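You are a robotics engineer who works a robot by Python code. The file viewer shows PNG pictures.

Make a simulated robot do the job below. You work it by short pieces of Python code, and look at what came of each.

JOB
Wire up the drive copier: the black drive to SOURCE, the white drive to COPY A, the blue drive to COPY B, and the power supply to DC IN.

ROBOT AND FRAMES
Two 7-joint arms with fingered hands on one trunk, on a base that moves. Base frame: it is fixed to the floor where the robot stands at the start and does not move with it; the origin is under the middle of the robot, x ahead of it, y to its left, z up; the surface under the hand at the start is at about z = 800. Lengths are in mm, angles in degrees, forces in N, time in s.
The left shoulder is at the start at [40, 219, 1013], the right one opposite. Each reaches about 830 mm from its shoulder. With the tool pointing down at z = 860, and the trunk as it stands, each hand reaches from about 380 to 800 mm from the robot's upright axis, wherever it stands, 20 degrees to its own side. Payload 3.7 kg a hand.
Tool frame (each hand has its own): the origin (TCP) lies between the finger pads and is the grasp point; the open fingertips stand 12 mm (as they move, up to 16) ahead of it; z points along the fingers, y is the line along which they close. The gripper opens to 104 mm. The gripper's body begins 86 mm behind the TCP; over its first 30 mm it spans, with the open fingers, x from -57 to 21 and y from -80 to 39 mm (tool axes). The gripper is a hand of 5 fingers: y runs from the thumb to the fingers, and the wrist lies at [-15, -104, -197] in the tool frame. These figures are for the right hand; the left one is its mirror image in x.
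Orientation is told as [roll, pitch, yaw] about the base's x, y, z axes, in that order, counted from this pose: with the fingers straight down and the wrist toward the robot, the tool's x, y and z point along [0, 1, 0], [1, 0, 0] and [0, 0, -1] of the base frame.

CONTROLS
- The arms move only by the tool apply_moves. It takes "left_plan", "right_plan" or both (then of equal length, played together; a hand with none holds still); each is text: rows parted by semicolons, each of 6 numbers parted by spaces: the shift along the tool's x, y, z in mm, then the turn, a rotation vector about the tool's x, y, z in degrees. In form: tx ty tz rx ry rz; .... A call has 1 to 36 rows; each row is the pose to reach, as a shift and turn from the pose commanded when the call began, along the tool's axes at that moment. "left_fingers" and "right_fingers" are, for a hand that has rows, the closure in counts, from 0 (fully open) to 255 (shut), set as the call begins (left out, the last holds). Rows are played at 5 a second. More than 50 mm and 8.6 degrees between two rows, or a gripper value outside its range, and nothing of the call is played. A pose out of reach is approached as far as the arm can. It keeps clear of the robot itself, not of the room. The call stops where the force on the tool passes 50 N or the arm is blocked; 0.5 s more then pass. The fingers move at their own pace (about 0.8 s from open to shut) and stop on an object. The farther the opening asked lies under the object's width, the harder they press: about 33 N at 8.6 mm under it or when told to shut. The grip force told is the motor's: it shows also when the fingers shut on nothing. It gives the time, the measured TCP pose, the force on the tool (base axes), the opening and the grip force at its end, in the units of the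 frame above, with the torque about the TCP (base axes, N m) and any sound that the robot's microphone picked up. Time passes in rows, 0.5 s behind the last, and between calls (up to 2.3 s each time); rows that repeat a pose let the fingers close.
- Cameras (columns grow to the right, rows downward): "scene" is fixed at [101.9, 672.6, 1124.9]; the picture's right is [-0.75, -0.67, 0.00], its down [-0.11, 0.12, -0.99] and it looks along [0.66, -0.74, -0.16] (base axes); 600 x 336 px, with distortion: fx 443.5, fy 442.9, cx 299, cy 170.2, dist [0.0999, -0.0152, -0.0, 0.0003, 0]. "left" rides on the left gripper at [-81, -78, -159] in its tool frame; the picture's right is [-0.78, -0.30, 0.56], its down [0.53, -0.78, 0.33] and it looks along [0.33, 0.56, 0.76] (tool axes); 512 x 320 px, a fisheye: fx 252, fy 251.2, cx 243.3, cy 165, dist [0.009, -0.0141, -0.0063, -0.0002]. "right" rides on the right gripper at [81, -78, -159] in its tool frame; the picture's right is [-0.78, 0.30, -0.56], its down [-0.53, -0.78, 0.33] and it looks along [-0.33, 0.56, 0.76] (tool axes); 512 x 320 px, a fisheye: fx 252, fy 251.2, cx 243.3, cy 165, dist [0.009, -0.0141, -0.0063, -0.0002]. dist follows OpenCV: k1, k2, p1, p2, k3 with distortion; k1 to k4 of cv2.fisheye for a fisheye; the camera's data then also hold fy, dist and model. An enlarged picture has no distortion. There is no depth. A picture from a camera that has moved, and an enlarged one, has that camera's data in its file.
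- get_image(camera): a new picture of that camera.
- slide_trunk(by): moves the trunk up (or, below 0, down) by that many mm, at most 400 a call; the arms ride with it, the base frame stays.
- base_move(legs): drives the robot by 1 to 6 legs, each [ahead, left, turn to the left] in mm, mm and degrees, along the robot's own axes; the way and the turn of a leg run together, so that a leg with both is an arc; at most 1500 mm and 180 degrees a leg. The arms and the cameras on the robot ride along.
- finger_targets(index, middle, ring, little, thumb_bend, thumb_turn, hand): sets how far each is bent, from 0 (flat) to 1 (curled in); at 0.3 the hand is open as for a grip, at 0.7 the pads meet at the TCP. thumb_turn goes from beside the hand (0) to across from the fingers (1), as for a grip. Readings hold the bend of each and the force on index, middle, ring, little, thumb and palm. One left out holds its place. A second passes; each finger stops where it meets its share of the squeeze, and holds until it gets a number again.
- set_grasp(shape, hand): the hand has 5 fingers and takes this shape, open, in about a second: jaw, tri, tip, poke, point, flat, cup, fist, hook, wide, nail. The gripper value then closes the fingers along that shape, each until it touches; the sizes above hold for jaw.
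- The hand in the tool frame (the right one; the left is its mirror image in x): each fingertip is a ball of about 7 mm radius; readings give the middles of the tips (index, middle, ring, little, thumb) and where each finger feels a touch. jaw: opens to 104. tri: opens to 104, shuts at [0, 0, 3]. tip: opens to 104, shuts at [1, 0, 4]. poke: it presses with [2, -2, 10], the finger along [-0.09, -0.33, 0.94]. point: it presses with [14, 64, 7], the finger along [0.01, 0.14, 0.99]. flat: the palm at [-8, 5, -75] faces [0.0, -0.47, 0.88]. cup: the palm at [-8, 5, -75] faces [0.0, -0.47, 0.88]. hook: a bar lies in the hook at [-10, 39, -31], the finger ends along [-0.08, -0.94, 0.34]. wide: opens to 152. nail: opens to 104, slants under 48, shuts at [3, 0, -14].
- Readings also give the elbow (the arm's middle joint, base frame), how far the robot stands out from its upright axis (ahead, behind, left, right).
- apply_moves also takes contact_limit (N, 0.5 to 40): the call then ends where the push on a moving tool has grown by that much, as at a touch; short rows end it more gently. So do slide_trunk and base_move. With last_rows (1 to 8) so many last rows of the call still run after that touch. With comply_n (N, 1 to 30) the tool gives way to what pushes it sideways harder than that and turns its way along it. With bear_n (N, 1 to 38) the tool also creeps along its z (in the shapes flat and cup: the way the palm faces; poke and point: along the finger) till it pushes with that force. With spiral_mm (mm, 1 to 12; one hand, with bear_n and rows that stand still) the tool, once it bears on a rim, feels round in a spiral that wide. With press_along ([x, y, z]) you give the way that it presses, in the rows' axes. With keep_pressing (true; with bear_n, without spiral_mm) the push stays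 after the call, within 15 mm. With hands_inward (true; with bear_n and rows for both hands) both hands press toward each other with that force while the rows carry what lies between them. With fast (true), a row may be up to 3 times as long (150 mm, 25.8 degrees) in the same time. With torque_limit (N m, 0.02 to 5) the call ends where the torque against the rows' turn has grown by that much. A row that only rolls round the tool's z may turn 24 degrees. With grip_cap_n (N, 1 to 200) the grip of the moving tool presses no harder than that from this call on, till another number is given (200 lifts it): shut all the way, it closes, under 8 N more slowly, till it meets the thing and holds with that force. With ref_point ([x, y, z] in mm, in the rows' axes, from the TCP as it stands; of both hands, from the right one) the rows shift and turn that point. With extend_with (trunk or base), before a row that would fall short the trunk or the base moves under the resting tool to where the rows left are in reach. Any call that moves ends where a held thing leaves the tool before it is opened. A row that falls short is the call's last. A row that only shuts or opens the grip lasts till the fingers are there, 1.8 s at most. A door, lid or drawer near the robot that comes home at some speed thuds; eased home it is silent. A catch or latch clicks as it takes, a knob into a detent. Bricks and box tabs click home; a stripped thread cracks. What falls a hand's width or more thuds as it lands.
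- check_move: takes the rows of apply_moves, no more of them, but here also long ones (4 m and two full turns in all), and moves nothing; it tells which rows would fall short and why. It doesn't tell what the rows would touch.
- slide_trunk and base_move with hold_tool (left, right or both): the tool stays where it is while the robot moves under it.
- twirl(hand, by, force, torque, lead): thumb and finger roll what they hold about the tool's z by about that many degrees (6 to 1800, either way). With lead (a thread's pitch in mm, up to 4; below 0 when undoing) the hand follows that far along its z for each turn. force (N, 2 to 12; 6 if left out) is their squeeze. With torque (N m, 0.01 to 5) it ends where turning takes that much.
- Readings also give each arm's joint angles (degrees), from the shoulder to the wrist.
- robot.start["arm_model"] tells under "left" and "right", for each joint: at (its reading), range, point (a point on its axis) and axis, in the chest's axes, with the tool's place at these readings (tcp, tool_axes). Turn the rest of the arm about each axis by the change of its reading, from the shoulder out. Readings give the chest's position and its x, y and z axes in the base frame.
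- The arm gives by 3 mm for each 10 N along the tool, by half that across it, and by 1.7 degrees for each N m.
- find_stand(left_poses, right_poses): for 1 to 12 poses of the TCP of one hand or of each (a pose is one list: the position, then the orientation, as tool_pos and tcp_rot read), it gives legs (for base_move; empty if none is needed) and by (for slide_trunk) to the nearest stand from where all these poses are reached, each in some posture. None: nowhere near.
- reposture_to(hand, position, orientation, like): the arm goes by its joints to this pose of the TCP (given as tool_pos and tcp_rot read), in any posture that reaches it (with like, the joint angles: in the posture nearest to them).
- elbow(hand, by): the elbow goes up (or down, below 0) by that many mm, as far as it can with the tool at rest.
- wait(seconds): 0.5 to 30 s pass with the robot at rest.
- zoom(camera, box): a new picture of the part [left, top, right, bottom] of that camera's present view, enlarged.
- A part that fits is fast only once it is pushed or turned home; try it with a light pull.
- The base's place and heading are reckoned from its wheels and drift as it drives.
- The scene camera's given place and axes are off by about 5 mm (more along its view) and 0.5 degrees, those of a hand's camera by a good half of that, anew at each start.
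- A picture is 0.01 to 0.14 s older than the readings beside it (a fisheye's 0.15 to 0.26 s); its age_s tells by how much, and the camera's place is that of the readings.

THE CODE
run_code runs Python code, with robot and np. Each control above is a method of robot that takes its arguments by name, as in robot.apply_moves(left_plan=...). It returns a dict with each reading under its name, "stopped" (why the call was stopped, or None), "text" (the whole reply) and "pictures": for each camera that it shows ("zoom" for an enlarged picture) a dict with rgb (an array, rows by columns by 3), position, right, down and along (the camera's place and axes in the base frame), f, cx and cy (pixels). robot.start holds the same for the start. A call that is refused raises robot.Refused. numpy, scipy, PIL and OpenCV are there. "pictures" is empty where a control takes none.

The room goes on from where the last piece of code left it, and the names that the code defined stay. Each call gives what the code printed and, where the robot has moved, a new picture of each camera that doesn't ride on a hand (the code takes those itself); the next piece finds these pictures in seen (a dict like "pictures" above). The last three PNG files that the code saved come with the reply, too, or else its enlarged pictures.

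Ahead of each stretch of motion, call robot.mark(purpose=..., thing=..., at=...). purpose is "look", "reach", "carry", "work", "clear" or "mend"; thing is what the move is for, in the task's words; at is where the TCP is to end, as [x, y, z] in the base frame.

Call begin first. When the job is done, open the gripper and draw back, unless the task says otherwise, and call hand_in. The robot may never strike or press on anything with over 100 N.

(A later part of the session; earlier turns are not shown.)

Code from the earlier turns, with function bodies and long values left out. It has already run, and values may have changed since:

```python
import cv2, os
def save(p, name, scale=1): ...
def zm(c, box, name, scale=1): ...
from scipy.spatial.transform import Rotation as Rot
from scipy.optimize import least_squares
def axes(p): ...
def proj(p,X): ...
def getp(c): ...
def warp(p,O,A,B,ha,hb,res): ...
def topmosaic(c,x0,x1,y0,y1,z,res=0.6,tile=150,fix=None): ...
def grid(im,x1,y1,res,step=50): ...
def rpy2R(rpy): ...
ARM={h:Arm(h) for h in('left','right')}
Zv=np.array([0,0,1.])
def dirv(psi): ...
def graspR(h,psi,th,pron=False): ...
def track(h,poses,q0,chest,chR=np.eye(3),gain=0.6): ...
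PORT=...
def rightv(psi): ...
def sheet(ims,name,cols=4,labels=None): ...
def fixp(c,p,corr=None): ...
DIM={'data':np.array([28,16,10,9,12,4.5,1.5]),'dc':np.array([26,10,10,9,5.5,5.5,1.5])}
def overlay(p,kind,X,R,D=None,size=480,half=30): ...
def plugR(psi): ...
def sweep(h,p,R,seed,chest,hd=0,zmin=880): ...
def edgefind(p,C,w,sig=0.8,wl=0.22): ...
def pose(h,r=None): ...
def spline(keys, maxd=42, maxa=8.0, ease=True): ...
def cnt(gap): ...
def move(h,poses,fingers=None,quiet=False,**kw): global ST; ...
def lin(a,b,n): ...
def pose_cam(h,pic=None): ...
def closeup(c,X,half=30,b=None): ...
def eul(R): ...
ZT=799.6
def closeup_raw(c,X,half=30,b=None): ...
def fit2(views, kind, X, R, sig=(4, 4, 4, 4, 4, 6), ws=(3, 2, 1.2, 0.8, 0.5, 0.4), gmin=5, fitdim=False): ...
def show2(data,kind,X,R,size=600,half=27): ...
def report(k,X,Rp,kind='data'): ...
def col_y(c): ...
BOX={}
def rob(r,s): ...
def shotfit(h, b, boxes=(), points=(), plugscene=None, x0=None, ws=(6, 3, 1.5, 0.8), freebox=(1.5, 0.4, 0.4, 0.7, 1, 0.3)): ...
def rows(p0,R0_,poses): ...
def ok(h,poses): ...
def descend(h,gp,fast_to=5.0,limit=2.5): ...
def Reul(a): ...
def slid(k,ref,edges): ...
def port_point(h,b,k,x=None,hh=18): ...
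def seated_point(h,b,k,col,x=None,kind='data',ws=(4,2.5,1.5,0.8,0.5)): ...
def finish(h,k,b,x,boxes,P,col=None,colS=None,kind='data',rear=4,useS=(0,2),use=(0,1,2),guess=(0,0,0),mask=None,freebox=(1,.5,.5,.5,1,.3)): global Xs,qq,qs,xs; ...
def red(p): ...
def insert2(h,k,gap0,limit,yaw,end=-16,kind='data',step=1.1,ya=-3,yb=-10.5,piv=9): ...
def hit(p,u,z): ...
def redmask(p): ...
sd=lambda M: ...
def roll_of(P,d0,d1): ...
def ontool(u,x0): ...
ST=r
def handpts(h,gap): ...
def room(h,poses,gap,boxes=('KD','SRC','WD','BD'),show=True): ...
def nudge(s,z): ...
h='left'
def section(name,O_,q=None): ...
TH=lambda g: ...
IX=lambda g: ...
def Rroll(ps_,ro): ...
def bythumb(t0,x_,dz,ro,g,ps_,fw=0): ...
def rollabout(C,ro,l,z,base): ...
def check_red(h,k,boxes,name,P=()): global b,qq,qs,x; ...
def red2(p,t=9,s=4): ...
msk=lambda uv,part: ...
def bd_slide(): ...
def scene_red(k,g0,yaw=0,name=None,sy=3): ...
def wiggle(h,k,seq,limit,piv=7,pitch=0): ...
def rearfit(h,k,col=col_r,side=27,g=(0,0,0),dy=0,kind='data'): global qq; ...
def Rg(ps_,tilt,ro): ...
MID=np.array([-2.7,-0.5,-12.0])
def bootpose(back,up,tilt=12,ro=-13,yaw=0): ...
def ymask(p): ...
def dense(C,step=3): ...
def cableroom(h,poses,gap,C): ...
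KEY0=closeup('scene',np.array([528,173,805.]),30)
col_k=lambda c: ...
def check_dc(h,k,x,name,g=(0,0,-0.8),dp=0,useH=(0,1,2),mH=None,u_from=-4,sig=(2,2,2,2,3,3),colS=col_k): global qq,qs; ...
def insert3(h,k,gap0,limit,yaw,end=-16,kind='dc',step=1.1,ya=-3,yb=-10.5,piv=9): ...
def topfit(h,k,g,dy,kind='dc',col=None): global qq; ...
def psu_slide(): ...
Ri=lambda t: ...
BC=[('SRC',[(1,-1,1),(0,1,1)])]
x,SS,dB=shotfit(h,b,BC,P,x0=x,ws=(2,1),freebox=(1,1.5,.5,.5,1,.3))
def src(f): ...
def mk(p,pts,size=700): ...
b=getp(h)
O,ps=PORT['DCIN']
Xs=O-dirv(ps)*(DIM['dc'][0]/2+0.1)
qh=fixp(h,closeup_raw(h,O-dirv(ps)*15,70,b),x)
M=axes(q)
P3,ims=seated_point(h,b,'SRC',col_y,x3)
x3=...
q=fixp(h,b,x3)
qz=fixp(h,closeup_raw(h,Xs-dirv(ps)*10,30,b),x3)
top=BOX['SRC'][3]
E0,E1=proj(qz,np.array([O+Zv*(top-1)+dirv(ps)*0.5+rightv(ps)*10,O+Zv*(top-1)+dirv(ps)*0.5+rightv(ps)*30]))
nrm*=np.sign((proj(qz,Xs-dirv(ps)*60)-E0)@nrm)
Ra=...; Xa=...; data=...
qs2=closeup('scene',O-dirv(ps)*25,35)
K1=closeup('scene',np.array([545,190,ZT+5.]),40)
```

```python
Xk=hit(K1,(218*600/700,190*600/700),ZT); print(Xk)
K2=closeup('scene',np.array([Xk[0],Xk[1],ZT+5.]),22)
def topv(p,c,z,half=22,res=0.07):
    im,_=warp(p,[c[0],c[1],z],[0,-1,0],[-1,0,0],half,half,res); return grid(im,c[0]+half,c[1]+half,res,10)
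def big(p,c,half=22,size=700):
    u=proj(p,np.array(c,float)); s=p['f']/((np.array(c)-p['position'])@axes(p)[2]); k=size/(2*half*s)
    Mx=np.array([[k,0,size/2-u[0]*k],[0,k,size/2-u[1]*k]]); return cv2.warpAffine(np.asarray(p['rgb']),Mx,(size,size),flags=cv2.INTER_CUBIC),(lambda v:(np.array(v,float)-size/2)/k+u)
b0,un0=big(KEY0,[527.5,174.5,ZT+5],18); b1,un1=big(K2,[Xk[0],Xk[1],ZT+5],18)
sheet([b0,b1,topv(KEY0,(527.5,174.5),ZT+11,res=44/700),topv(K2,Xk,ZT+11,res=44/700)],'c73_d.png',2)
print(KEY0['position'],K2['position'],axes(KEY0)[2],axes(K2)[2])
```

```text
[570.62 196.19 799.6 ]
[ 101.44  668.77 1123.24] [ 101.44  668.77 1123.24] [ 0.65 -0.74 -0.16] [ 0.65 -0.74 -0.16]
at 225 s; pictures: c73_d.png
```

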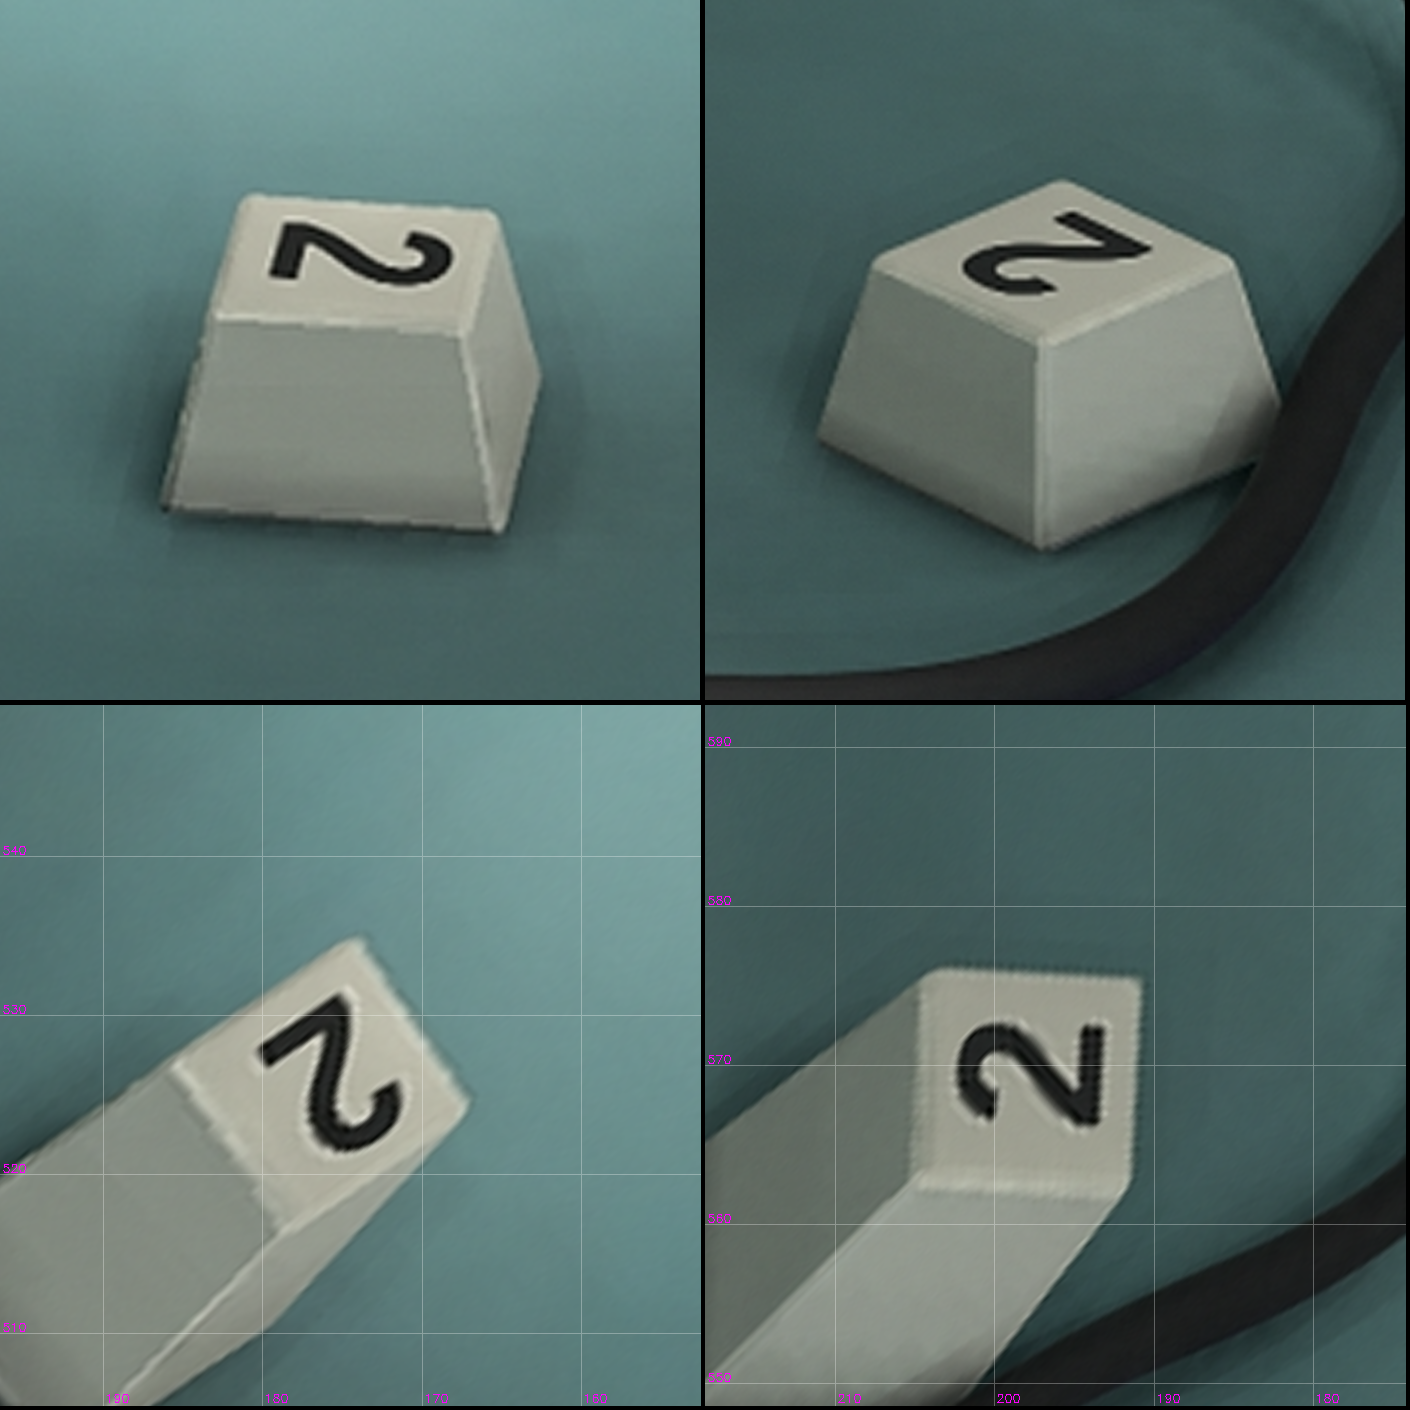

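```python
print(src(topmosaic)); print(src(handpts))
K3=closeup('scene',np.array([580,200,ZT+5.]),75)
K4=closeup('scene',np.array([640,200,ZT+15.]),130)
sheet([topv(K3,(570,195),ZT+2,half=70,res=0.2),mk(K3,[]),mk(K4,[])],'c73_e.png',2)
```

```text
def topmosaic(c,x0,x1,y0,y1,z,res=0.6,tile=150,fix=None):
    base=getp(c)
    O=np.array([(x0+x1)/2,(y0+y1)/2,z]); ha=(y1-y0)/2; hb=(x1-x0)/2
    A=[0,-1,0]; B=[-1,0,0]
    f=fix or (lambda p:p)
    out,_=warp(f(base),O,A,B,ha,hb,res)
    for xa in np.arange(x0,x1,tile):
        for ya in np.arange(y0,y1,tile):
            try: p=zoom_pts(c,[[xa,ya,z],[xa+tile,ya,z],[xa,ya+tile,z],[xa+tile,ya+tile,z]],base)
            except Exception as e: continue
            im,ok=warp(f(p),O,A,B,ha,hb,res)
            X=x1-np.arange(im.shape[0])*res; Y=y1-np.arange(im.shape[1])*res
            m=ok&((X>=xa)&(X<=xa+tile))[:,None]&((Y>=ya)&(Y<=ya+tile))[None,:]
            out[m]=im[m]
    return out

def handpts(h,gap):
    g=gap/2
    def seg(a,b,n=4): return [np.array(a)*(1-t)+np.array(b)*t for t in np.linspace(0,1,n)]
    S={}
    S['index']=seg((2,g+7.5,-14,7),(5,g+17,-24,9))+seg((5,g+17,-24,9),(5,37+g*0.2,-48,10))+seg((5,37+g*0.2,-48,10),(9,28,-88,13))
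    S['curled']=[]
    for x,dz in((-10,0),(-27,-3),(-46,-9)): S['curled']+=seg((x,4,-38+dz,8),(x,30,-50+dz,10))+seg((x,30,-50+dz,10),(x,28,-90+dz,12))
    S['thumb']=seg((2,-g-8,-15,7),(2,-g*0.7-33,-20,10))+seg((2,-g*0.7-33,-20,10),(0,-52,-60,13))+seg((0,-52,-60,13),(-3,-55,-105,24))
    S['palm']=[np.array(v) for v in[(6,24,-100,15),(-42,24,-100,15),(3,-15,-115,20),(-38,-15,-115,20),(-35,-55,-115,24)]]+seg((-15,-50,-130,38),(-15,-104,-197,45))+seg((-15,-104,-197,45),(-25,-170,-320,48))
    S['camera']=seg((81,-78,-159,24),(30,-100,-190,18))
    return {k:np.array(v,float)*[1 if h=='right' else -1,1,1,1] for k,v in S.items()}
at 225 s; pictures: c73_e.png
```

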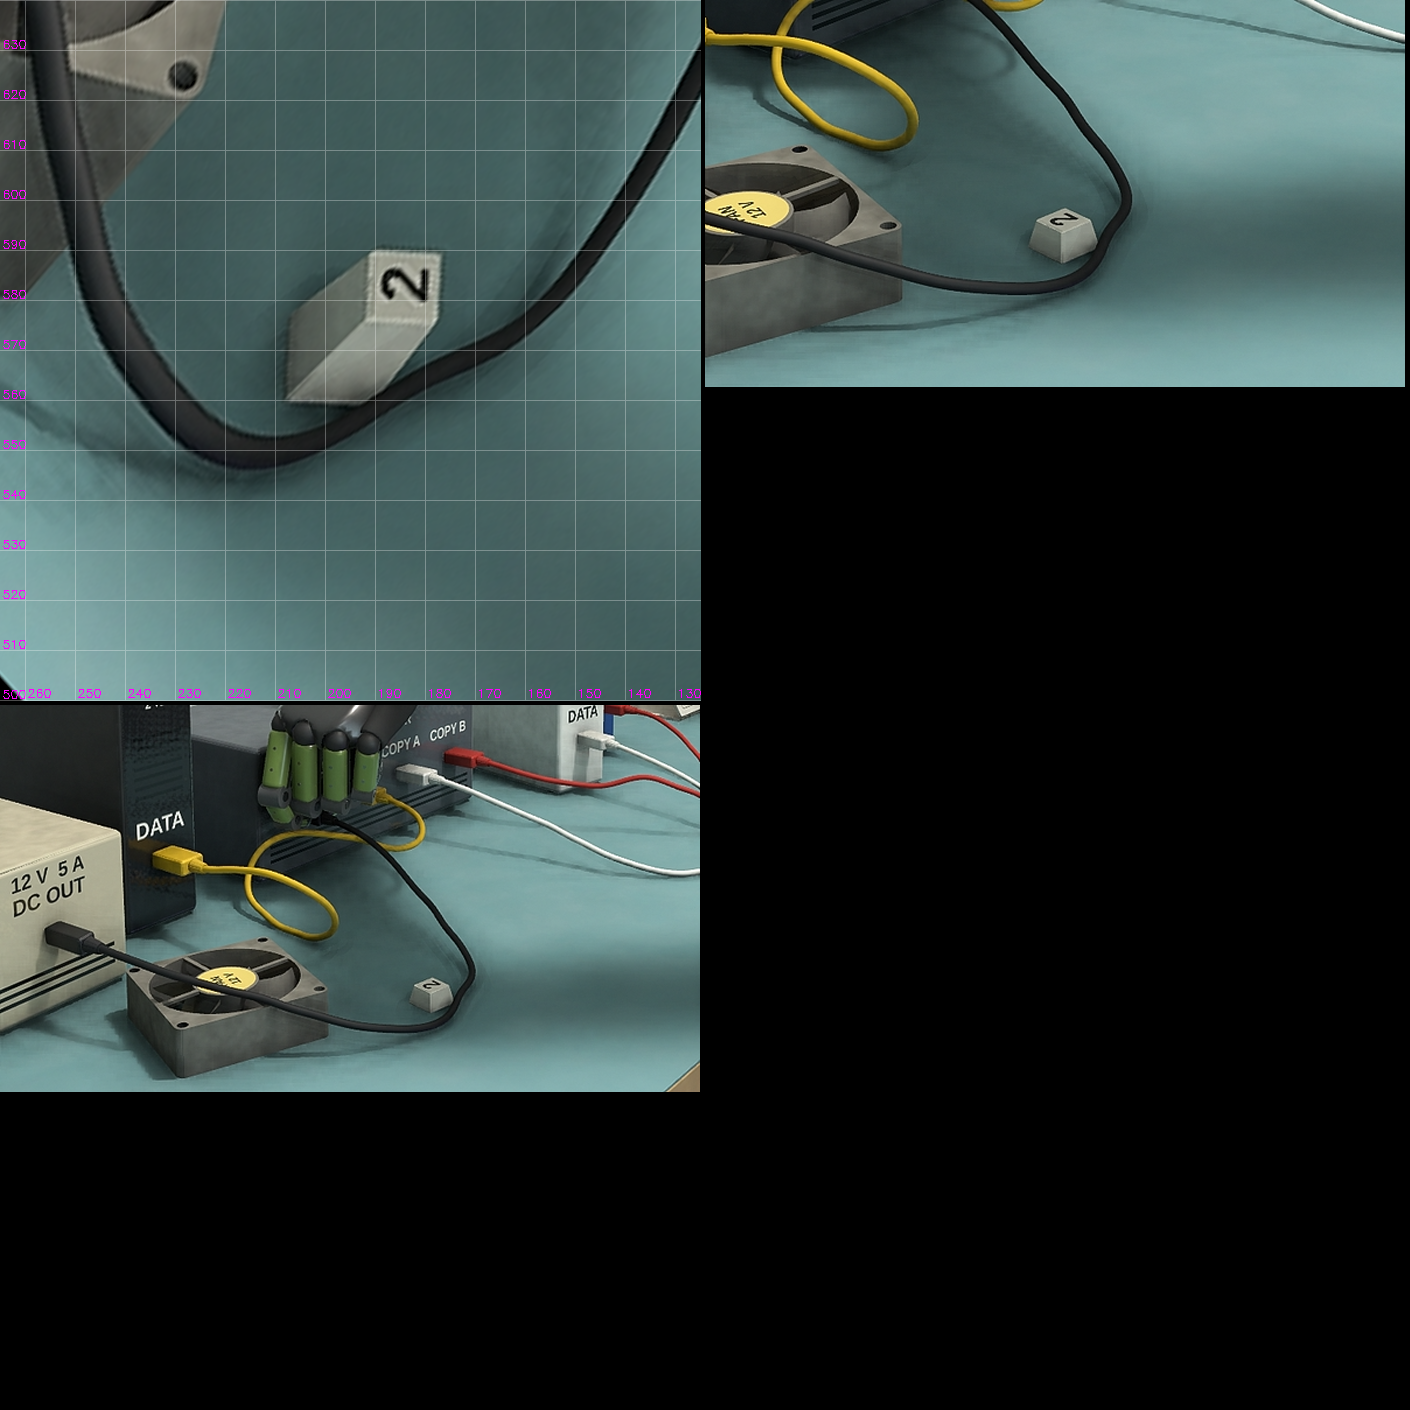

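```python
chest=np.array(ST['chest position']) if 'chest position' in ST else None
print([k for k in ST.keys()])
chest=np.array([242.5,-333.6,1225.2]); q0=np.array(ST['left_joint angles'])
print(ARM[h].rng)
KN=np.array([569.8,197.3]); KO=np.array([527.,175.])
def gpk(c,psi,tilt=8,ro=0,z=ZT+6.0):
    R=Rg(psi,tilt,ro); return np.r_[c,z]-R@np.array(MID,float),R
for c,nm in((KN,'now'),(KO,'orig')):
    print(nm)
    for rng_ in (np.arange(10,-131,-10),np.arange(20,141,10)):
        qq_=q0.copy()
        for psi in rng_:
            p_,R_=gpk(c,psi); m,qq_,el=sweep(h,p_,R_,qq_,chest,0.3)
            print(psi,round(m),np.round(qq_),None if el is None else np.round(el))
```

```text
['stopped', 'text', 'time', 'left_tool_pos', 'left_tcp_rot', 'left_contact_force', 'left_torque', 'left_finger_gap', 'left_finger_force', 'left_shape', 'left_bend', 'left_finger forces', 'left_fingertips', 'left_touch', 'left_joint angles', 'left_elbow', 'right_tool_pos', 'right_tcp_rot', 'right_contact_force', 'right_torque', 'right_finger_gap', 'right_finger_force', 'right_shape', 'right_bend', 'right_finger forces', 'right_fingertips', 'right_joint angles', 'right_elbow', "left joints allow a turn about the tool's z of", 'trunk travel left (down, up)', 'robot x, y, heading', 'stands out', 'chest position', 'chest axes', 'heard', 'pictures']
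[[ -66.  170.]
 [ -23.  147.]
 [-147.  147.]
 [   2.  144.]
 [-164.  164.]
 [-115.  115.]
 [-172.  172.]]
now
10 32 [  8.  74. -41. 103.  30. -83. 139.] [ 307.  187. 1126.]
0 38 [ -3.  75. -32. 106.  26. -77. 132.] [ 290.  190. 1132.]
-10 37 [-10.  78. -28. 107.  23. -69. 128.] [ 282.  195. 1148.]
-20 36 [-18.  82. -24. 108.  20. -59. 125.] [ 278.  199. 1168.]
-30 37 [-27.  86. -20. 107.  17. -49. 123.] [ 281.  202. 1189.]
-40 38 [-21.  91. -31. 106.  11. -39. 125.] [ 292.  204. 1212.]
-50 40 [-17.  93. -37. 104.   4. -29. 125.] [ 294.  204. 1224.]
-60 43 [-22.  95. -35. 101.  -6. -20. 128.] [ 299.  204. 1232.]
-70 47 [  1.  93. -56.  97. -12. -10. 125.] [ 289.  204. 1227.]
-80 50 [ 44.  92. -97.  93. -17.  -0. 119.] [ 281.  204. 1219.]
-90 56 [ 34.  91. -86.  88.  -5.  10. 100.] [ 286.  204. 1216.]
-100 57 [ -6.  90. -45.  83. -12.  19.  98.] [ 291.  204. 1209.]
-110 60 [ -3.  87. -42.  78. -22.  30.  98.] [ 291.  203. 1193.]
-120 64 [  1.  83. -41.  72. -31.  41.  96.] [ 294.  200. 1175.]
-130 65 [ 34.  82. -77.  67. -27.  48.  86.] [ 317.  198. 1176.]
20 26 [ 17.  72. -49. 100.  35. -89. 146.] [ 324.  184. 1122.]
30 20 [ 19.  69. -48.  97.  38. -95. 151.] [ 333.  177. 1108.]
40 15 [  21.   66.  -46.   93.   41. -100.  156.] [ 343.  170. 1096.]
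50 11 [  23.   63.  -44.   88.   44. -104.  161.] [ 353.  162. 1085.]
60 6 [  24.   60.  -42.   83.   47. -108.  166.] [ 362.  155. 1076.]
70 3 [  23.   56.  -35.   78.   46. -112.  169.] [ 369.  142. 1059.]
80 2 [  29.    7.   42.   72.  -51. -113.  119.] [447. -58. 961.]
90 26 [  76.    3.  119.   66. -128.  -69.  128.] [ 584.  -80. 1139.]
100 28 [  73.    5.  115.   61. -122.  -78.  134.] [ 578.  -64. 1127.]
110 29 [  71.    9.  112.   55. -116.  -86.  142.] [ 571.  -46. 1117.]
120 22 [  69.   12.  109.   50. -110.  -93.  150.] [ 563.  -27. 1109.]
130 14 [  65.   15.  103.   46.  -98. -100.  158.] [ 551.  -11. 1094.]
140 5 [  63.   18.  101.   42.  -90. -104.  167.] [ 542.    6. 1090.]
orig
10 28 [-13.  73. -24. 113.  25. -87. 143.] [ 273.  187. 1123.]
0 30 [-21.  76. -20. 114.  22. -79. 138.] [ 266.  193. 1141.]
-10 28 [-31.  80. -15. 116.  18. -70. 136.] [ 264.  198. 1164.]
-20 28 [-34.  88. -20. 116.  14. -60. 140.] [ 285.  204. 1202.]
-30 29 [-32.  94. -27. 115.   7. -51. 143.] [ 301.  204. 1227.]
-40 30 [-18.  96. -44. 114.  -1. -43. 141.] [ 297.  204. 1237.]
-50 32 [ -3.  96. -59. 112.  -9. -34. 139.] [ 289.  204. 1242.]
-60 35 [ 18.  96. -79. 109. -17. -25. 137.] [ 277.  204. 1242.]
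-70 39 [  49.   97. -108.  105.  -22.  -15.  130.] [ 259.  204. 1234.]
-80 30 [  61.   98. -117.  102.  -40.   -5.  139.] [ 252.  203. 1229.]
-90 47 [  42.   96. -100.   97.   41.    7.   53.] [ 266.  204. 1234.]
-100 51 [ 21.  95. -79.  93.  17.  15.  70.] [ 279.  204. 1235.]
-110 54 [ 36.  93. -92.  88.  -3.  23.  81.] [ 279.  204. 1224.]
-120 56 [ 36.  91. -89.  84. -12.  32.  82.] [ 286.  204. 1216.]
-130 58 [ -7.  89. -43.  79. -21.  41.  81.] [ 291.  203. 1203.]
20 23 [ -4.  72. -31. 110.  31. -92. 149.] [ 288.  185. 1116.]
30 19 [  3.   0.  35. 107. -38. -96.  79.] [ 311. -101.  910.]
40 18 [  9.  -3.  39. 103. -46. -97.  83.] [ 346. -120.  915.]
50 17 [ 16.  -6.  45.  99. -54. -98.  87.] [ 381. -133.  925.]
60 15 [ 23.  -8.  50.  95. -61. -98.  93.] [ 413. -140.  938.]
70 17 [  84.   -5.  130.   90. -134.  -41.  110.] [ 594. -123. 1178.]
80 19 [  80.   -4.  125.   86. -129.  -52.  115.] [ 591. -119. 1162.]
90 22 [  80.   -1.  125.   81. -129.  -59.  123.] [ 591. -103. 1159.]
100 24 [  77.    1.  121.   77. -124.  -69.  129.] [ 587.  -92. 1145.]
110 26 [  77.    4.  121.   72. -123.  -75.  137.] [ 584.  -72. 1144.]
120 29 [  74.    7.  118.   69. -117.  -82.  143.] [ 579.  -58. 1132.]
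130 23 [  70.    8.  111.   65. -106.  -92.  148.] [ 569.  -49. 1110.]
140 16 [  68.   11.  109.   63. -100.  -97.  156.] [ 562.  -35. 1102.]
at 225 s; pictures: none, as the robot has not moved
```

```python
def keyfit(p,c0,a0,D0=(18.,13.3,11.),freeD=False,ws=(1.5,1.0,0.6,0.4),show=True):
    # truncated pyramid: visible edges fitted in one picture
    def verts(v):
        R=plugR(v[2]); sq=np.array([[1,1],[-1,1],[-1,-1],[1,-1.]])
        B=np.c_[sq*v[3]/2,np.zeros(4)]@R.T+[v[0],v[1],ZT]; T=np.c_[sq*v[4]/2,np.full(4,v[5])]@R.T+[v[0],v[1],ZT]; return B,T
    def edges(v):
        B,T=verts(v); E=[]; vis=[]
        for i in range(4):
            j=(i+1)%4; n=np.cross(B[j]-B[i],T[i]-B[i]); vis.append(n@(p['position']-B[i])>0)
        for i in range(4):
            j=(i+1)%4; E.append(('t',i,j))
            if vis[i]: E.append(('b',i,j))
            if vis[i]!=vis[i-1]: E.append(('s',i,i))
        return E
    def pt(v,e,t):
        B,T=verts(v); a,b_=(T[e[1]],T[e[2]]) if e[0]=='t' else (B[e[1]],B[e[2]]) if e[0]=='b' else (B[e[1]],T[e[1]]); return a+(b_-a)*t
    v=np.r_[c0[0],c0[1],a0,D0]; v0=v.copy(); sc=p['f']/((np.r_[c0[:2],ZT]-p['position'])@axes(p)[2])
    for w in ws:
        S=[]
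        for e in edges(v):
            for t in np.linspace(.15,.85,8):
                u=proj(p,pt(v,e,t)); d=proj(p,pt(v,e,t+.01))-u; d/=np.linalg.norm(d); n=np.array([d[1],-d[0]])
                off,g=edgefind(p,np.array([[0,0,0,0,u[0],u[1],n[0],n[1]]]),max(2,w*sc))
                if g[0]>6: S.append((e,t,u+off[0]*n,n))
        def f(v,raw=False):
            r=np.array([(proj(p,pt(v,e,t))-u)@n/sc for e,t,u,n in S])
            if raw: return r
            return np.r_[rob(r,max(.15,w/3)),(v[3:]-v0[3:])/(1.0 if freeD else .01)]
        v=least_squares(f,v).x
    print('key',v,len(S),'med %.2f'%np.median(abs(f(v,True))))
    im,un=big(p,[v[0],v[1],ZT+5],22,600); u0=un((0,0)); k=600/(un((600,600))-u0)[0]
    for e in edges(v):
        for t in np.linspace(0,1,10): cv2.circle(im,tuple(int(round(a)) for a in (proj(p,pt(v,e,t))-u0)*k),1,(255,0,255),-1)
    return v,im
vO,i0=keyfit(KEY0,(527,175),35,freeD=True)
vN,i1=keyfit(K2,(569.8,197.3),-2.5,freeD=True)
K5=closeup('scene',np.array([625,285,ZT+12.]),75)
sheet([i0,i1,topv(K5,(620,270),ZT+25,half=75,res=0.25)],'c74_a.png',3)
```

```text
key [527.47 174.37  34.17  17.85  13.45   9.89] 54 med 0.03
key [570.69 196.21  -2.93  17.55  13.15  10.1 ] 48 med 0.02
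at 225 s; pictures: c74_a.png
```

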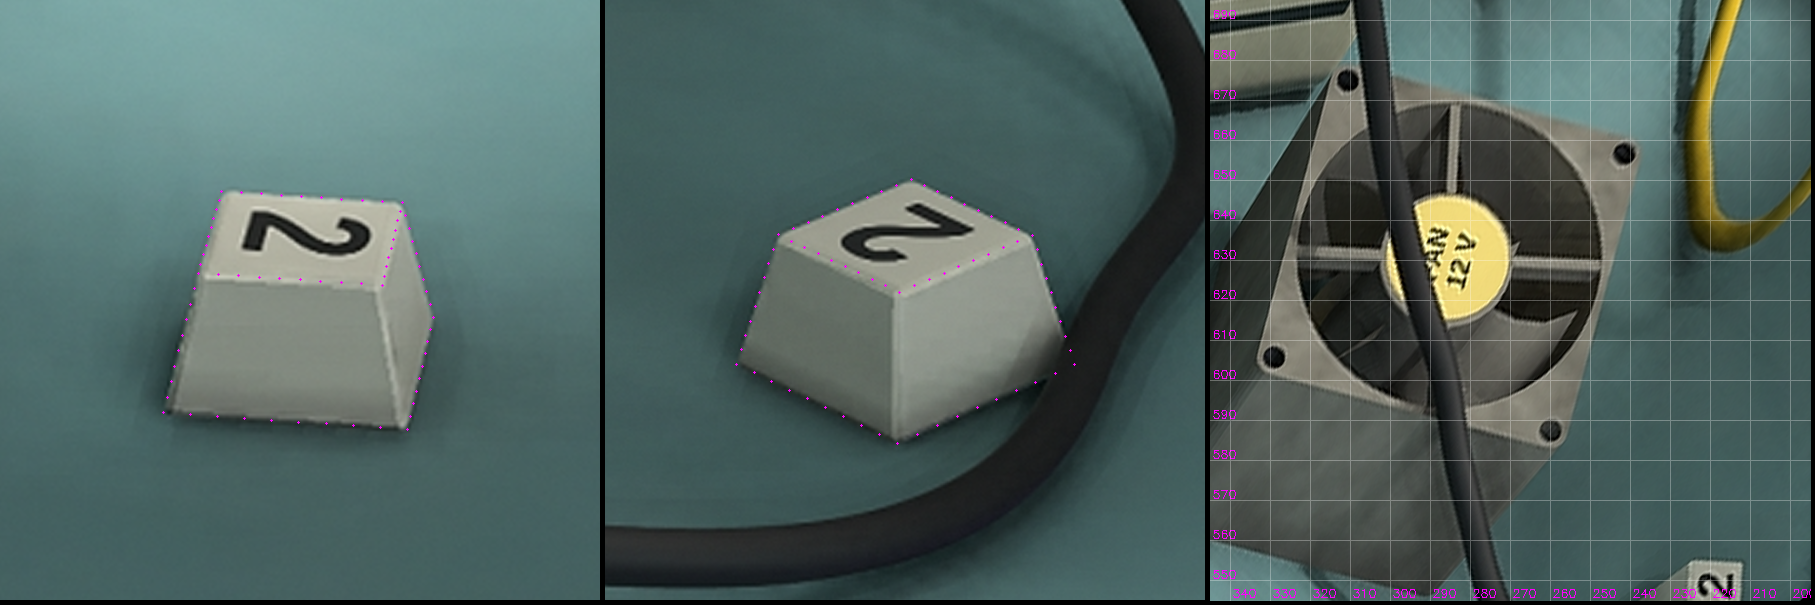

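```python
KN=vN[:2].copy(); KO=vO[:2].copy(); psN=vN[2]-90; psO=vO[2]
TILT=3
FANC=np.array([630.5,285.5]); FANa=np.degrees(np.arctan2(313-331,675-606))
def fanroom(poses,gap):
    out=[]
    for p,R in poses:
        best=(999,'')
        for n,S in handpts(h,gap).items():
            W=(p+S[:,:3]@R.T-np.r_[FANC,ZT+12.5])@plugR(FANa); d=np.linalg.norm(np.maximum(abs(W)-[40,40,12.5],0),axis=1)-S[:,3]; best=min(best,(round(float(d.min())),n[0]))
        out.append(best)
    print(' '.join(f'{a}{n}' for a,n in out))
KC=np.array([[745,119,844.8],[720,118,842],[680,122,825],[640,133,810],[600,146,803],[577,160,801.6],[568,172,801.6],[561,187,801.6],[552,205,801.6],[548,220,802.5],[550,240,808],[565,270,818],[595,290,826.5],[640,312,835],[675,333,844]])
p0,R0=pose(h); d=dirv(PORT['DCIN'][1])
first=[(p0-d*3,R0),(p0-d*5+Zv*3,R0),(p0-d*7+Zv*12,R0)]
pre=gpk(KN,psN,TILT,z=ZT+6+26)
keys=[first[-1],(p0-d*16+Zv*34,R0),(np.array([690,150,880.]),Rg(-14,7,0)),(np.array([615,183,862.]),Rg(-66,4,0)),pre]
path=first+spline(keys)
print(len(path)); ok(h,path); room(h,path,16); fanroom(path,16); cableroom(h,path,16,KC)
tr=track(h,path,q0,chest,plugR(0.3)); print([round(t[3]) for t in tr], tr[-1][0], tr[-1][4])
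gp=gpk(KN,psN,TILT); fanroom([gp],24); cableroom(h,[gp],24,KC); print(gp[0])
ge=gpk(KO,psO,TILT); fanroom([ge],24); cableroom(h,[ge],24,KC); print(ge[0])
```

```text
19
left hand would fall short: row 9, 10, 11, 12, 13, 14, 15, 16, 17, 18, 19 (row 9: the arm is stretched; short by 3.0 mm and 1.0 degrees; no clear posture reaches the last pose from here; it does with the base 212.0 mm ahead and 212.0 to the left; with extend_with the robot looks for a place from which the rows are in reach)
{'table-index': (27, 18), 'SRC-index': (10, 0), 'SRC-curled': (25, 0), 'table-thumb': (28, 18), 'SRC-thumb': (5, 0)}
108c 109c 114c 125c 128i 120i 109i 95i 85i 78i 75i 73i 72i 70i 65i 60i 47c 38c 33c
7t 7t 11t 26t 50t 54t 54t 55t 59t 64t 69t 73t 74t 72t 65t 53t 39t 29t 24t
[20, 18, 17, 15, 16, 21, 27, 34, 39, 37, 36, 36, 36, 37, 39, 41, 45, 48, 48] [-16.28  99.06 -39.72  94.54  35.31   6.32  60.77] [ 303.45  202.   1256.92]
9c
-1t
[571.3  198.25 793.48]
81i
24t
[525.48 173.62 793.48]
at 225 s; pictures: scene
```

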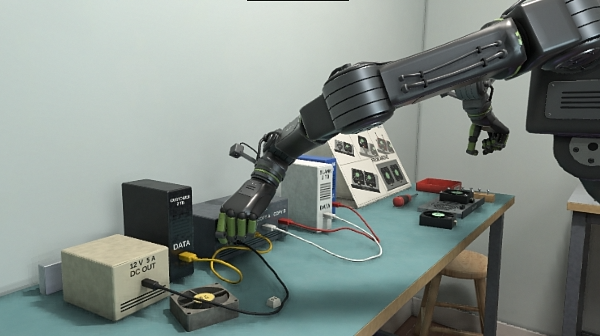

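```python
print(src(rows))
for i,(p_,R_) in enumerate(path): print(i+1,np.round(p_),np.round(eul(R_)),np.round(tr[i][0]),np.round(tr[i][1],1),np.round(tr[i][4]))
print(robot.check_move(left_plan=rows(p0,R0,path))['text'][:600])
for psi in (10,-20,-50,-70,-93):
    print(psi,end=' '); ok(h,[gpk(KN,psi,TILT,z=ZT+32)])
```

```text
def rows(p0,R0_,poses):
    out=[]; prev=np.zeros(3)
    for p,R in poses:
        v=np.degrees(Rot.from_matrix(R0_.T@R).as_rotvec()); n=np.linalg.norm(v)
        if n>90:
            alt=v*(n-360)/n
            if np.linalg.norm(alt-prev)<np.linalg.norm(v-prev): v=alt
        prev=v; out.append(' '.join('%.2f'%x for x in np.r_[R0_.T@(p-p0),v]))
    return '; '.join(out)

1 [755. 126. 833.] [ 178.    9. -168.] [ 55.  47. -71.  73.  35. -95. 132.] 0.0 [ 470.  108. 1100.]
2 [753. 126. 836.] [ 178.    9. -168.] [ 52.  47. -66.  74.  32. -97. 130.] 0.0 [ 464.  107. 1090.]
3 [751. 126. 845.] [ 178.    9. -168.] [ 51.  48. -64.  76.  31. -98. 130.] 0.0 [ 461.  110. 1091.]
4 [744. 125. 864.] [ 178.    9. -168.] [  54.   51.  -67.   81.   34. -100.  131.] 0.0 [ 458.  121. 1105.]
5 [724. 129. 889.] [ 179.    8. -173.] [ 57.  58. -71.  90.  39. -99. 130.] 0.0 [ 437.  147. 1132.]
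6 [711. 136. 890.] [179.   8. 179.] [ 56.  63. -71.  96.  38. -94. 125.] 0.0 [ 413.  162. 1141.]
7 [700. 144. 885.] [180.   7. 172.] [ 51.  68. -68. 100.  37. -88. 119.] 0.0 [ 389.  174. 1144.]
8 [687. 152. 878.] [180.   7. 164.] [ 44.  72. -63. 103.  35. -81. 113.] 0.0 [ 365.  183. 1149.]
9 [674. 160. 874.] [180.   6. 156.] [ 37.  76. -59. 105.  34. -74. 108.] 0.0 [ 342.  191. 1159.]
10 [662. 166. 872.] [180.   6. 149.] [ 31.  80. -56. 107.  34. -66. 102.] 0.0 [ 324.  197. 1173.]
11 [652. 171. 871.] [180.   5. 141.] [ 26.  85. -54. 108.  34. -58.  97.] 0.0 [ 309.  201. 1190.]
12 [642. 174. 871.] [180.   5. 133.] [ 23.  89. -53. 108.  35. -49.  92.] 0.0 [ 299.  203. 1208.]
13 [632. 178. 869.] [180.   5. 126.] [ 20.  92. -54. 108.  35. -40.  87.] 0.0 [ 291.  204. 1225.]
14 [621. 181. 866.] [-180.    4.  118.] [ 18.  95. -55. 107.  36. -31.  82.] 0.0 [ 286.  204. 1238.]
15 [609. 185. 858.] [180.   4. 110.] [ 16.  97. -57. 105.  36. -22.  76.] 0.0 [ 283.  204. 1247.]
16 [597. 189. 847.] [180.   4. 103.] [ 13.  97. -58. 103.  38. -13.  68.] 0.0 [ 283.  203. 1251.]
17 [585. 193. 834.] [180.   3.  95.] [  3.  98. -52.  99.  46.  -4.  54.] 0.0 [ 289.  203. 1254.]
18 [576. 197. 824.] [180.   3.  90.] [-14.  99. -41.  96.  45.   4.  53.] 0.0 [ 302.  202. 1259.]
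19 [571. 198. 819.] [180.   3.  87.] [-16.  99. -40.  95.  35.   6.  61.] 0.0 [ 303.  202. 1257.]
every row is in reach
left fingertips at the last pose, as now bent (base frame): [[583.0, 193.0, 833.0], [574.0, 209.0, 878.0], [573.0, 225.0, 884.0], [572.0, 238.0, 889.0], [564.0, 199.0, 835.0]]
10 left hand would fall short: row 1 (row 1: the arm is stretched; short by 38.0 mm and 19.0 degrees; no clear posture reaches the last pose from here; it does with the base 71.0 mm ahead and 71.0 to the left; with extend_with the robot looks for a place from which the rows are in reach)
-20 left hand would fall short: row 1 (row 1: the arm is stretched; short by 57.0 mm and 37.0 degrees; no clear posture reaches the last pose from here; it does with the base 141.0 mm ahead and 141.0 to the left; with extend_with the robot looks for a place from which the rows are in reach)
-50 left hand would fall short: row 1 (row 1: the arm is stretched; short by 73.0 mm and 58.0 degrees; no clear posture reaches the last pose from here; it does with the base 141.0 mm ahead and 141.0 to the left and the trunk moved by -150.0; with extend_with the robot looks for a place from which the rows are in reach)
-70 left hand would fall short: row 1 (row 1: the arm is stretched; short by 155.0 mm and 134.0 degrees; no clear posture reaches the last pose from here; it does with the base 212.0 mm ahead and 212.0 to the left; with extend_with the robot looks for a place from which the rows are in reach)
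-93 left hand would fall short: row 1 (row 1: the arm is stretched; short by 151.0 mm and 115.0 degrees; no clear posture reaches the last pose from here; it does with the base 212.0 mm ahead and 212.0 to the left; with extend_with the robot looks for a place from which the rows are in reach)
at 225 s; pictures: scene
```

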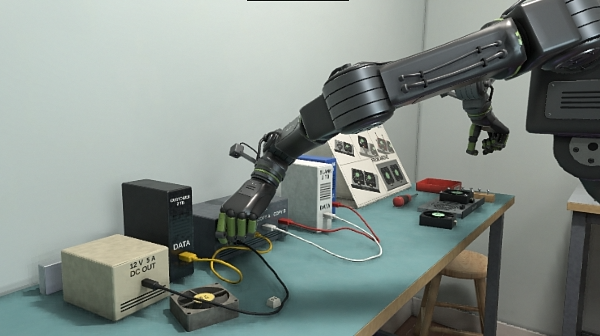

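```python
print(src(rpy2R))
import types,builtins
mine={'R0','d','first','pre','keys','path','tr','gp','ge','KC','KN','KO','K1','K2','K3','K4','K5','big','mk','topv','chest','q0','top','O','ps','Xs','TILT','b0','b1','i0','i1','rng','cc','M','ring','pe','Re','r','p0','src','f','c','nm','m','el','psi','p_','R_','E0','E1','nrm','Xa','Ra','data','SS','dB','x2','x3','P2','P3','ims','qh','qz','qs2','Xk','un0','un1','vO','vN','psN','psO','i','c_','Rc_','Xj','Rj','qq_','rng_'}
import dis
def gl(co):
    s={i.argval for i in dis.get_instructions(co) if i.opname in('LOAD_GLOBAL',)}
    for k in co.co_consts:
        if isinstance(k,types.CodeType): s|=gl(k)
    return s
for n,v in list(globals().items()):
    if isinstance(v,types.FunctionType) and v.__globals__ is globals():
        u=gl(v.__code__)&mine
        if u: print(n,u)
```

```text
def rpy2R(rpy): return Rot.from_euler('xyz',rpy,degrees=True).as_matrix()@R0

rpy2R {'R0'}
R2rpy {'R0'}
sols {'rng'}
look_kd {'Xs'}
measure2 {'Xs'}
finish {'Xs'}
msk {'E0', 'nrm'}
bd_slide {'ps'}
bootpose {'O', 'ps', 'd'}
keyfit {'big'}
at 225 s; pictures: none, as the robot has not moved
```

```python
R0=np.array([[0,1,0],[1,0,0],[0,0,-1.]]).T
pa,Ra0=pose(h); pc,Rc0=pose_cam(h,b)
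print(pa,pc,np.degrees(Rot.from_matrix(Ra0@Rc0.T).as_rotvec()), np.degrees(Rot.from_matrix(Ra0@path[0][1].T).as_rotvec()))
ok(h,path)
gp=gpk(KN,psN,TILT,z=ZT+8.3); ge=gpk(KO,psO,TILT,z=ZT+8.3)
def carrykeys(gp,ge,lift=22):
    ks=[(gp[0]+Zv*12,gp[1])]
    for t in (0.12,0.5,0.88):
        c=KN+(KO-KN)*t; ks.append(gpk(c,psN+(psO-psN)*t,TILT,z=ZT+8.3+lift))
    ks.append((ge[0]+Zv*8,ge[1])); return ks
cp=[(gp[0]+Zv*5,gp[1]),(gp[0]+Zv*12,gp[1])]+spline(carrykeys(gp,ge))
print(len(cp)); fanroom(cp,14); cableroom(h,cp,14,KC)
tr2=track(h,path+[gp]+cp+[ge],q0,chest,plugR(0.3)); print([round(t[3]) for t in tr2])
sub=[path[i] for i in (3,6,9,12,15,18)]+[gp]+[cp[i] for i in range(1,len(cp),2)]+[ge]
ok(h,sub)
```

```text
[758.1 126.6 833. ] [757.26 125.89 833.8 ] [-0.06 -0.12 -0.16] [0. 0. 0.]
every row is in reach
20
16c 22c 26c 33c 40c 43c 45c 47c 46i 46i 47i 49i 53i 58i 62i 67i 72i 76i 80i 82i
5t 12t 15t 21t 25t 27t 27i 25i 23i 22i 21i 23i 26i 28i 31i 32i 33i 32i 30t 28t
[20, 18, 17, 15, 16, 21, 27, 34, 39, 37, 36, 36, 36, 37, 39, 41, 45, 48, 48, 46, 52, 51, 49, 44, 40, 37, 35, 33, 31, 30, 29, 29, 28, 29, 30, 24, 18, 13, 11, 10, 10]
every row is in reach
at 225 s; pictures: scene
```

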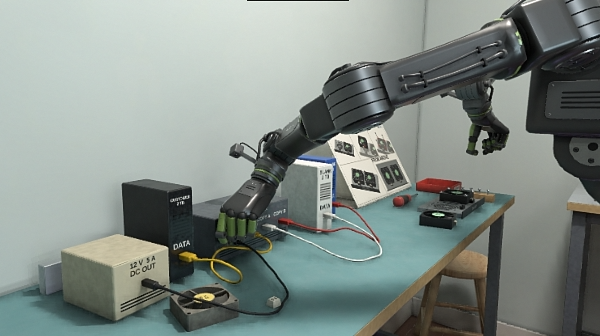

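```python
pa,Ra0=pose(h); dd_=dirv(PORT['DCIN'][1])
rel=[(pa-dd_*3,Ra0),(pa-dd_*5+Zv*3,Ra0),(pa-dd_*7+Zv*13,Ra0),(pa-dd_*16+Zv*34,Ra0)]
robot.mark(purpose='clear',thing='black power plug in DC IN',at=[float(v) for v in rel[-1][0]])
r=move(h,rel,fingers=cnt(16))
if r['stopped'] is None:
    fl=spline([pose(h),(np.array([690,150,880.]),Rg(-14,7,0)),(np.array([615,183,862.]),Rg(-66,4,0)),pre])
    robot.mark(purpose='mend',thing='keycap dragged by the black cable',at=[float(v) for v in pre[0]])
    r=move(h,fl+[fl[-1]],fingers=cnt(24))
b=getp(h); save(b,'c75_a.png',2)
```

```text
t 226.3 stopped: None | chest [244.3, -333.0, 1224.6] robot [242.0, -333.5, 0.3]
  left [746.2, 123.5, 866.2] [-8.8, -1.7, 102.1] F [-0.6, -0.2, 0.6] Tq [0.03, -0.01, -0.03] gap 16.8 grip 0.1 
    q [65.9, 52.9, -84.6, 81.5, 44.0, -95.9, 137.6] elbow [467.9, 126.3, 1142.0] tips [-3.3, 16.1, -13.7] [-3.0, -15.9, -15.2] ff [0.0, 0.0, 0.0, 0.0, 0.0, 0.1]
  > left joints allow a turn about the tool's z of: [100.0, -70.0]
  err [ 4.01 -1.38 -0.8 ] [ 0.04 -0.2  -0.11]
t 230.2 stopped: None | chest [242.6, -331.9, 1222.8] robot [241.9, -333.5, 0.3]
  left [570.2, 199.1, 820.6] [-2.9, 0.3, -2.8] F [-0.5, 0.2, 0.6] Tq [0.03, 0.03, 0.03] gap 24.1 grip 0.2 
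    q [49.4, 96.1, -96.3, 95.3, 125.7, -8.0, -36.8] elbow [269.6, 201.0, 1233.0] tips [-1.7, 18.7, -12.7] [-1.7, -19.5, -14.5] ff [0.1, 0.0, 0.0, 0.0, 0.0, 0.1]
  > left joints allow a turn about the tool's z of: [0.0, 0.0]
  err [-1.1   0.85  1.12] [0.11 0.29 0.13]
at 230 s; pictures: scene, c75_a.png
```

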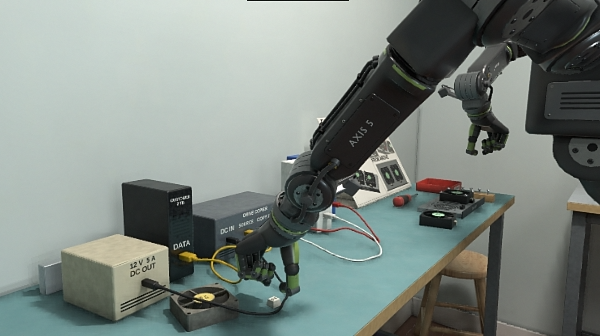

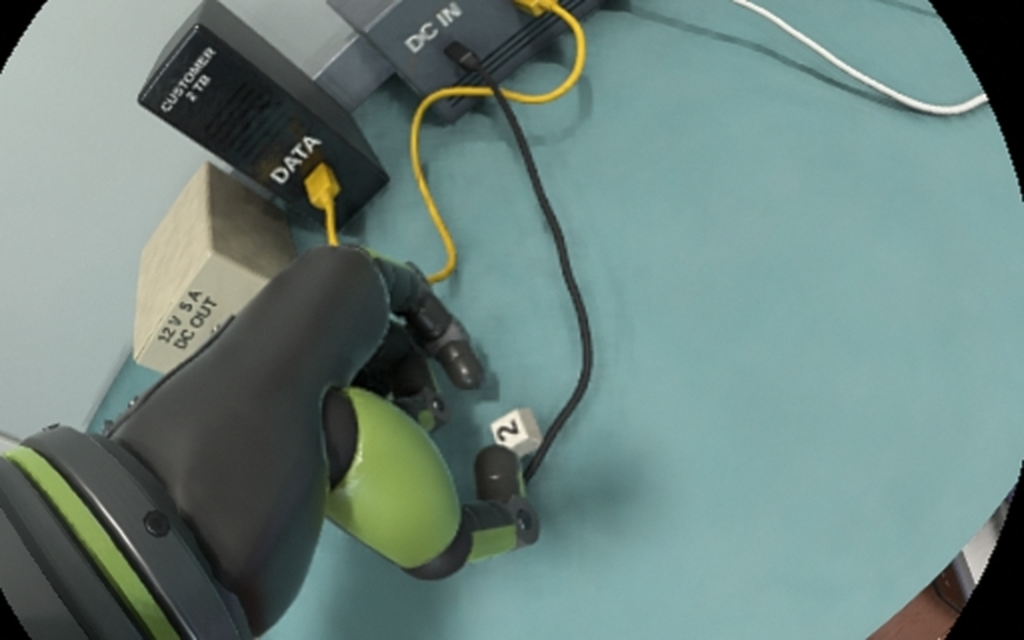

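```python
qk=closeup(h,np.r_[KN,ZT+5],26,b)
vH,i0=keyfit(qk,KN,vN[2],D0=(17.7,13.3,10.0),ws=(4,2.5,1.5,1.0,0.6))
qs_=closeup('scene',np.r_[KN,ZT+18],45)
vS,i1=keyfit(qs_,KN,vN[2],D0=(17.7,13.3,10.0))
pc,Rc0=pose_cam(h,b); pa,Ra0=pose(h); print(pc,pa)
tips=np.array(ST['left_fingertips'])[[0,4]]
W=[pc+Rc0@t for t in tips]; print(W)
def balls(p,W,size=700):
    im=mk(p,[],size); k=size/p['rgb'].shape[1]
    for w in W:
        u=proj(p,w); s=p['f']/((w-p['position'])@axes(p)[2]); cv2.circle(im,(int(u[0]*k),int(u[1]*k)),int(7*s*k),(255,0,255),1)
    return im
sheet([i0,i1,balls(qs_,W),balls(closeup(h,np.r_[KN,ZT+18],40,b),W)],'c75_b.png',2)
ok(h,[gp]+cp+[ge])
```

```text
key [568.18 197.24  32.06  17.7   13.3   10.  ] 39 med 0.29
key [571.07 196.03  -1.97  17.7   13.3   10.  ] 56 med 0.07
[568.77 198.56 819.08] [570.2 199.1 820.6]
[array([587.49, 196.62, 831.72]), array([549.34, 198.47, 833.78])]
every row is in reach
at 230 s; pictures: scene, c75_b.png
```

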